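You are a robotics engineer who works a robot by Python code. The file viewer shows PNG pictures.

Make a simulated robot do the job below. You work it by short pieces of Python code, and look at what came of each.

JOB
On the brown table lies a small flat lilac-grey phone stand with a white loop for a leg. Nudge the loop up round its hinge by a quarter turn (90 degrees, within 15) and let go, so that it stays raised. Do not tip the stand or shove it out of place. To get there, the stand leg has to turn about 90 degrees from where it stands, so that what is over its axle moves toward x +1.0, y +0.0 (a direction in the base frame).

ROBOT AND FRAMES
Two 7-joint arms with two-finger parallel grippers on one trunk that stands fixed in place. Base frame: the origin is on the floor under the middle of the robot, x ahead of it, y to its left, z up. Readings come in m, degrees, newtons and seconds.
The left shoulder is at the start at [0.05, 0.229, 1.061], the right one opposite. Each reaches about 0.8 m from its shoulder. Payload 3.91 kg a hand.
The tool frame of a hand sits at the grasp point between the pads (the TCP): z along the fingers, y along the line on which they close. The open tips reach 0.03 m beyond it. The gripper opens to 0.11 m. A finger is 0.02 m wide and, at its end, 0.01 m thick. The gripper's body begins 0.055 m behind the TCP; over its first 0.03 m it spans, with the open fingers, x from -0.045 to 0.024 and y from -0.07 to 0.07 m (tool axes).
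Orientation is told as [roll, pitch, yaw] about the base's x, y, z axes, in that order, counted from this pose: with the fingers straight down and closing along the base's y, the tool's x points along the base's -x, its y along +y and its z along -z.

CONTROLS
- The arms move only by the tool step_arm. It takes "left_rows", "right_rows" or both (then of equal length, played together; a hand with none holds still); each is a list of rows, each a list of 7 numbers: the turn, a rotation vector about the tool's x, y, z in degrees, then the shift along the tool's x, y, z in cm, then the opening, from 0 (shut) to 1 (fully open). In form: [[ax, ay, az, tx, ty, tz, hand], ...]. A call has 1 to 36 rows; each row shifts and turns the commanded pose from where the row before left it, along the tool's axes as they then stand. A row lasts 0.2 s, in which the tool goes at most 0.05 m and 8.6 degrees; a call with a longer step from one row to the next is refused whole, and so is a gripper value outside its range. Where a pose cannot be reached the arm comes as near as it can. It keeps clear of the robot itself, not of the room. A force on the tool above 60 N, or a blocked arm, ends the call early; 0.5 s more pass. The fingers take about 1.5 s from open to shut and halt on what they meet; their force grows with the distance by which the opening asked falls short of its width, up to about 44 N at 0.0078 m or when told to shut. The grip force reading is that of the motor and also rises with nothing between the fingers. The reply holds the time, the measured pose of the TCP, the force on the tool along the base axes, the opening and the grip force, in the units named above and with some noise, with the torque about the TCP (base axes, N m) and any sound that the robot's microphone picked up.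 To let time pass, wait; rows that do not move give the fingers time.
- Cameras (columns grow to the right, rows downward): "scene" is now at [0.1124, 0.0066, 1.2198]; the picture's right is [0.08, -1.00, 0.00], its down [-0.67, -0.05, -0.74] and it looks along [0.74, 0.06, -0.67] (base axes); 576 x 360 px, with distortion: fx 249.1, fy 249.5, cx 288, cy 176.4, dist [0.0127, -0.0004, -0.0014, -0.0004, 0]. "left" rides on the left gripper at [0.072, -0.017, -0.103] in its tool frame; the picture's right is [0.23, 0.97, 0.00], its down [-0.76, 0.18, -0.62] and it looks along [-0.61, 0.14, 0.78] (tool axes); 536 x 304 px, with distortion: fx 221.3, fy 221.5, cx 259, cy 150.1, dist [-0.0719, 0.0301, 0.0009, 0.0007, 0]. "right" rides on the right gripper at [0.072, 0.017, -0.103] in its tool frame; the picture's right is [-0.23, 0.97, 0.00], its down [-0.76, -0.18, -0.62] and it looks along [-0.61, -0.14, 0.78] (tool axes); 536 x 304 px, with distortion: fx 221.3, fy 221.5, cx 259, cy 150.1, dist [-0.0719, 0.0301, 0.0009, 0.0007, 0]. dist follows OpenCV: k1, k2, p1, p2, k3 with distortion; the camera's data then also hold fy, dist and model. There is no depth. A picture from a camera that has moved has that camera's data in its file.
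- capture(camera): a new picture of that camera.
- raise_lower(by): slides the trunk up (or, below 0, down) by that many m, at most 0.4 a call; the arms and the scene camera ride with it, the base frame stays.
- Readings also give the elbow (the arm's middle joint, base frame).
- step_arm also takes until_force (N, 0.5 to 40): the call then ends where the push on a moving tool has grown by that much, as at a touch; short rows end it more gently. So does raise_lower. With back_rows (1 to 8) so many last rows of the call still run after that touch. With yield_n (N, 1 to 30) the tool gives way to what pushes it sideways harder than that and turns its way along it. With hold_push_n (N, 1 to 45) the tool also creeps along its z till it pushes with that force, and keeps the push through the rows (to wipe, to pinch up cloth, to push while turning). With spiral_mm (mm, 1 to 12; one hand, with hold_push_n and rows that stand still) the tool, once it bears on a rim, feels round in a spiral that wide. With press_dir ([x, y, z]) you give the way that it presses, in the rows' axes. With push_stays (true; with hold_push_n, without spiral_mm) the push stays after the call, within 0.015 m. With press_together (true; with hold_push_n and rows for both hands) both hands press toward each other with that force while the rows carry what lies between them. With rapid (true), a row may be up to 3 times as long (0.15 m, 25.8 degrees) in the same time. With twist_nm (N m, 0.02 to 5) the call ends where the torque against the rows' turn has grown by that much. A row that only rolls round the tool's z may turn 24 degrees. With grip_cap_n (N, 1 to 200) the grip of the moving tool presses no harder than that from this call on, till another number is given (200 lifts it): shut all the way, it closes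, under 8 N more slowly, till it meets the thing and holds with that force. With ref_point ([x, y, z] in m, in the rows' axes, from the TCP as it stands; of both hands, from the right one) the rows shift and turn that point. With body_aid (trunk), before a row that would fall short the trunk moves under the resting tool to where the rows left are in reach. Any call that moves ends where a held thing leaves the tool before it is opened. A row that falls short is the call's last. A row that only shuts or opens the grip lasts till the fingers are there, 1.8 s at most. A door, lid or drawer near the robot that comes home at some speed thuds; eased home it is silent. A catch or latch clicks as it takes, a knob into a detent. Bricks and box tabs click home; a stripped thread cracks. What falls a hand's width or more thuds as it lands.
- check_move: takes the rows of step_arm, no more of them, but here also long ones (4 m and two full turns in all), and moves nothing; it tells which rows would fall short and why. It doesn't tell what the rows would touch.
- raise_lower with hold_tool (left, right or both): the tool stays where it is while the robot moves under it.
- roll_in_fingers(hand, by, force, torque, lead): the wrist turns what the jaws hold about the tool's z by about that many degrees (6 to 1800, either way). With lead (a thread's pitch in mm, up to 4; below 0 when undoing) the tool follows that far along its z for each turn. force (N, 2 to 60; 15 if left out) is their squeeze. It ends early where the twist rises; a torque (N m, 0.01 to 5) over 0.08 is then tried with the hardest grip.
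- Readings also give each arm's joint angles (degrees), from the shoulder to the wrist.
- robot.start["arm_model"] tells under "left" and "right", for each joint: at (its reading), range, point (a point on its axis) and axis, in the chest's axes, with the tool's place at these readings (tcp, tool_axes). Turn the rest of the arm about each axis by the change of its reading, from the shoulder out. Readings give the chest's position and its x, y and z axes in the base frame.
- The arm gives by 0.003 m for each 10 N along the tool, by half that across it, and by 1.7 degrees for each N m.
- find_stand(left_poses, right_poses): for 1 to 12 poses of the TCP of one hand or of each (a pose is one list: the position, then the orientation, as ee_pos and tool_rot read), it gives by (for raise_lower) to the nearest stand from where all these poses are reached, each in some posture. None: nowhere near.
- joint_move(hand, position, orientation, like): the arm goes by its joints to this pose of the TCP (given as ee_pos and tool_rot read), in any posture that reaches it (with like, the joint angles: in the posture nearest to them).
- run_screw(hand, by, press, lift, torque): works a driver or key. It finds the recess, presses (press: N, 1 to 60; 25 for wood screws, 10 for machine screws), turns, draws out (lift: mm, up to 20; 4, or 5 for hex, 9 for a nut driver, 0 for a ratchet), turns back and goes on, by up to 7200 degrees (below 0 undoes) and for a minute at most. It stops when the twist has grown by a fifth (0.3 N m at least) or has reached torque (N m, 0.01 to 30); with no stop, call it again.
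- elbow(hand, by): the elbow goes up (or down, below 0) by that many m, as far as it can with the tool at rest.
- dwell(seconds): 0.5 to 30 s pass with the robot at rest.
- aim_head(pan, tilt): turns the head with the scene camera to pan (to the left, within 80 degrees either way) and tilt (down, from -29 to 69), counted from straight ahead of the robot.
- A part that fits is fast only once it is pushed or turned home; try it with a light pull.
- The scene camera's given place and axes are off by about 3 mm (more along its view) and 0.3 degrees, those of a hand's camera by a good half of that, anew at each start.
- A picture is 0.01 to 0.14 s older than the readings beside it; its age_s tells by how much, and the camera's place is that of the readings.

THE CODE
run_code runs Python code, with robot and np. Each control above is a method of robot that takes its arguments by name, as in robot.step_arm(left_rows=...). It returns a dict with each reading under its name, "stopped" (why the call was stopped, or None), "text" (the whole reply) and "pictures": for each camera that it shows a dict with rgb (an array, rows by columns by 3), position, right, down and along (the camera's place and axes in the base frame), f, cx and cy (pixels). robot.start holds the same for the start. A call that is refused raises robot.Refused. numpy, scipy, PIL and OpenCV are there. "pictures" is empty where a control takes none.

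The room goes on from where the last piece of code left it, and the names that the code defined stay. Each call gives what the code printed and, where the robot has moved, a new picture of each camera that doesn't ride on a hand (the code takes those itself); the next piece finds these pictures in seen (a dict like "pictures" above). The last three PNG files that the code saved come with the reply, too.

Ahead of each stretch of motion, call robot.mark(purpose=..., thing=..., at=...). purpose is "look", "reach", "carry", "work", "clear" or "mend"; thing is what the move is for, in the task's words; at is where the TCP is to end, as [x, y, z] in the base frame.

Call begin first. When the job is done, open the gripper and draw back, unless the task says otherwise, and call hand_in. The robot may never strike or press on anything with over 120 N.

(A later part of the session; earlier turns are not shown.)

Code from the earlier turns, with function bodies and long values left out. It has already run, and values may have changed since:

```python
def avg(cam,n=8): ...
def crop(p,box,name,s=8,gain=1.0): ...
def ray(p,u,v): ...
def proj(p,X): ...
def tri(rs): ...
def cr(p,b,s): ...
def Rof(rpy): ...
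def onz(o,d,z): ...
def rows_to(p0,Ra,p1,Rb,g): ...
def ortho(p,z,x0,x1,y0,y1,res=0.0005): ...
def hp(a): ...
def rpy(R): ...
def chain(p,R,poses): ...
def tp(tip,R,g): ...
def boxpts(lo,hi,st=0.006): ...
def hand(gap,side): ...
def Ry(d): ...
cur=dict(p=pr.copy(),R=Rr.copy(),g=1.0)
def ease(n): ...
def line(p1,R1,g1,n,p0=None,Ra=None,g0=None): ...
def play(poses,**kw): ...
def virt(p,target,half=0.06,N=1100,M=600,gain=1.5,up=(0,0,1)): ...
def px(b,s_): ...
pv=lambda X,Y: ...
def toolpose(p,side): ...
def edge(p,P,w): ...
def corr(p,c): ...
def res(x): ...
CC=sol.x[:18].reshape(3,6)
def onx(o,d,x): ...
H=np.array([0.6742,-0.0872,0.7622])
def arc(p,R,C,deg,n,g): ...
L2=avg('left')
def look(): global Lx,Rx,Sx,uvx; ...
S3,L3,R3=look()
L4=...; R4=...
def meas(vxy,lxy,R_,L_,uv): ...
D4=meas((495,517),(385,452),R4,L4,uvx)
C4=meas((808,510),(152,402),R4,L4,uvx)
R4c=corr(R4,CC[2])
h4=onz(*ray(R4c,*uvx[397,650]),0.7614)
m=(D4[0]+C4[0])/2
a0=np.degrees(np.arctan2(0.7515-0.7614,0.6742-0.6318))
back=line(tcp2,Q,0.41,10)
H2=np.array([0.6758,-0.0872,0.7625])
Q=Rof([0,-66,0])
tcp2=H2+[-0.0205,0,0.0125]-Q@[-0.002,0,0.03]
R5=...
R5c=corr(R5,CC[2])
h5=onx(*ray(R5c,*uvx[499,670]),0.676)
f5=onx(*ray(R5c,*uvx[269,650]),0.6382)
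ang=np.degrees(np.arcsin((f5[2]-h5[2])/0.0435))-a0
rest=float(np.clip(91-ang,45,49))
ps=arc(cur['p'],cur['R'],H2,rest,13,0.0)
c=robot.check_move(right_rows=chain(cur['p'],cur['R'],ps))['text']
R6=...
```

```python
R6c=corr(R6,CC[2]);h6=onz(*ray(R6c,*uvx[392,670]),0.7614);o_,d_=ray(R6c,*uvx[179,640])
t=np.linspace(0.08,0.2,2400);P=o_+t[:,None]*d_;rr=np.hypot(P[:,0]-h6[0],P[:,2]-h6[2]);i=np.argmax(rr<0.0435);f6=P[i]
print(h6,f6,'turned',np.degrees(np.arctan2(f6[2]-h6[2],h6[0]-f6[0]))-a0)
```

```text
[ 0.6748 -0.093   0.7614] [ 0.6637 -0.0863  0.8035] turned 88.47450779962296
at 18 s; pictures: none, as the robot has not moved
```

```python
end=cur['p']+np.array([-0.075,0,0.11])
ps=[(cur['p'],cur['R'],0.55)]+line(end,cur['R'],1.0,9,g0=0.55)
c=robot.check_move(right_rows=chain(cur['p'],cur['R'],ps))['text'];print(c)
if 'every row' in c:
    robot.mark(purpose='clear',thing='white loop leg of the phone stand',at=[float(v) for v in end])
    o=play(ps)
    S7,L7,R7=look(); crop(S7,(305,135,365,180),'a.png',16,1.3)
```

```text
every row is in reach
aim [ 0.5861 -0.0872  0.9243] [  0. -17.   0.]
time: 20.7
right_ee_pos: [0.5864, -0.0872, 0.9247]
right_tool_rot: [-0.1, -17.2, 0.0]
right_wrist_force: [-0.3, 0.6, 0.2]
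right_ft_torque: [0.02, 0.01, 0.02]
right_finger_gap: 0.1083
right_gripper_force: 0.1
right_joint angles: [110.8, 18.2, -114.6, 76.8, -80.9, 68.1, -123.8]
right_elbow: [0.3325, -0.3081, 1.1576]
right joints allow a turn about the tool's z of: [300.0, -40.0]
trunk travel left (down, up): [-0.281, 0.222]
chest position: [-0.0006, 0.0006, 1.061]
chest axes: [[1.0, 0.0, 0.0], [0.0, 1.0, 0.0001], [0.0, -0.0001, 1.0]]
head pan, tilt: [4.5, 42.3]
[ 0.5865 -0.0867  0.9235] [ -0.1 -17.4  -0.1]
at 21 s; pictures: scene, v.png, l.png, a.png
```

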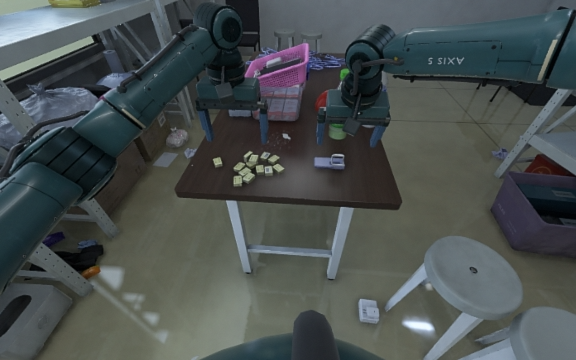

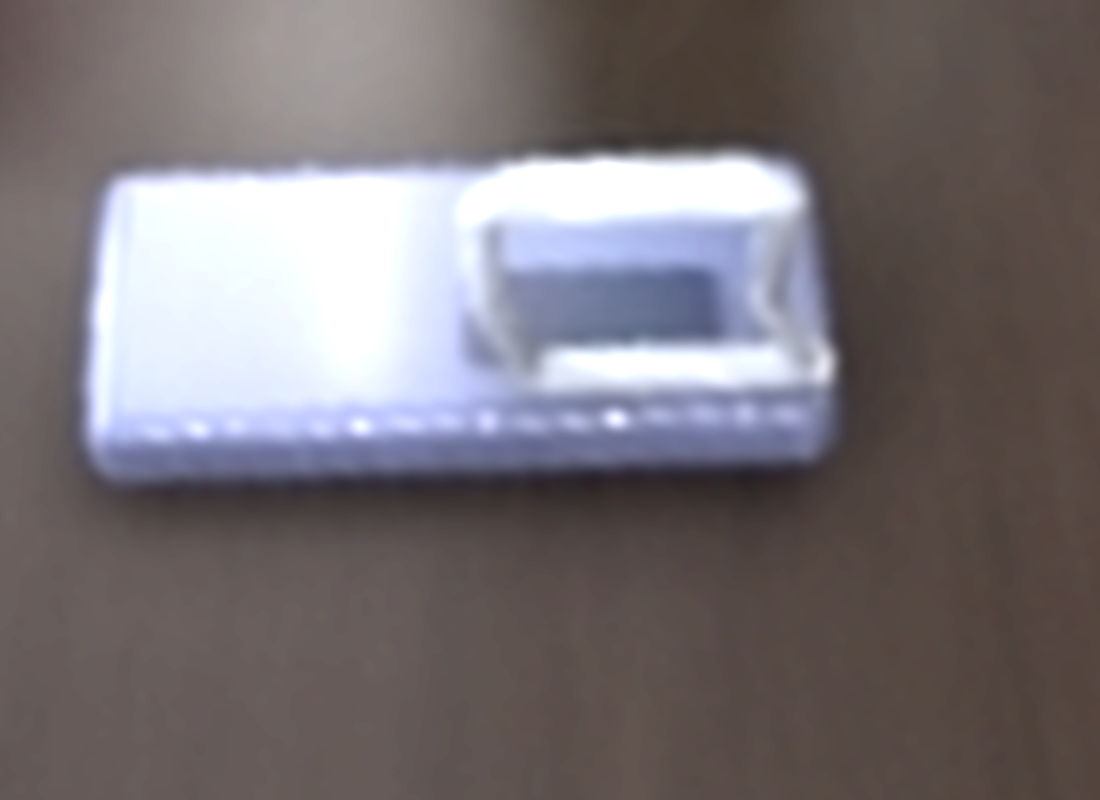

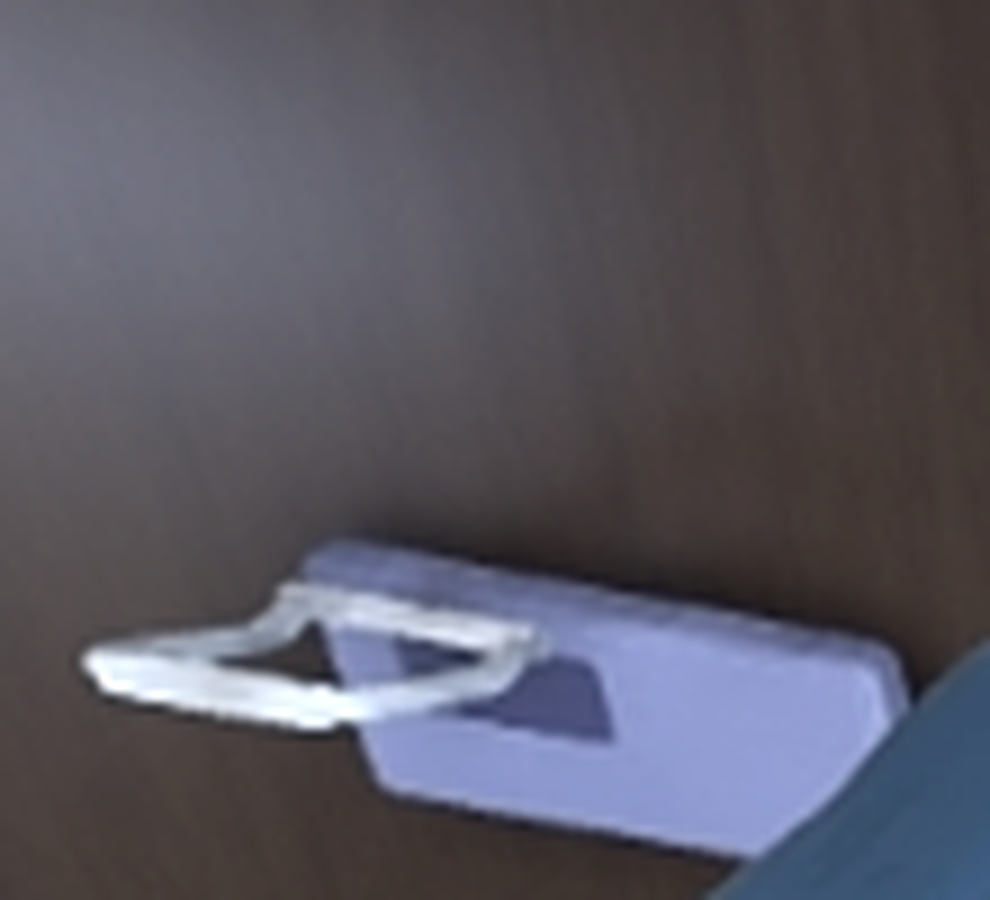

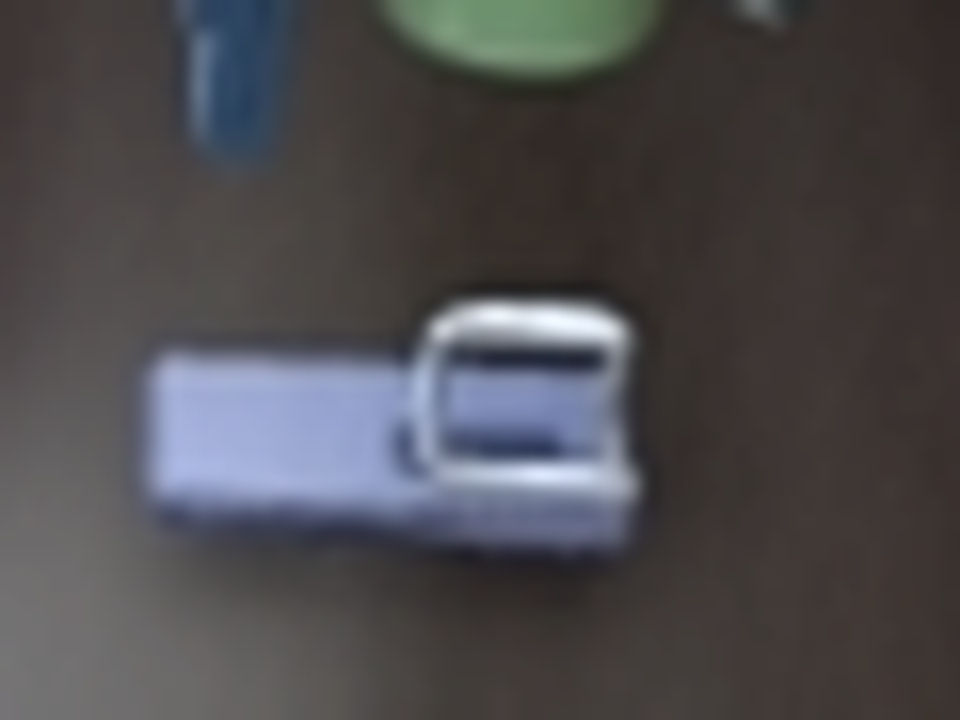

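```python
def m3(v,l_,s_): return tri([ray(corr(R7,CC[2]),*uvx[v[1],v[0]]),ray(corr(L7,CC[1]),*px((20,25),9)(*l_)),ray(corr(S7,CC[0]),*px((305,135),16)(*s_))])
f7=m3((632,187),(225,689),(527,323));h7=m3((675,366),(408,617),(532,482));print(f7,h7)
d=f7[0]-h7[0];print('turned',np.degrees(np.arctan2(d[2],-d[0]))-a0,np.hypot(d[0],d[2]))
print('shift',onz(*ray(corr(L2,CC[1]),*px((20,25),9)(614,742)),0.7585)-onz(*ray(corr(L2,CC[1]),*px((20,25),9)(604,727)),0.7585))
```

```text
(array([ 0.6663, -0.0856,  0.8036]), [np.float64(0.9), np.float64(0.6), np.float64(0.6)]) (array([ 0.6762, -0.0926,  0.7617]), [np.float64(0.9), np.float64(0.4), np.float64(0.8)])
turned 89.82997643072937 0.0430454316901133
shift [0.0025 0.001  0.    ]
at 21 s; pictures: none, as the robot has not moved
```

Request:
hand_in()

```text
Handed in.
```

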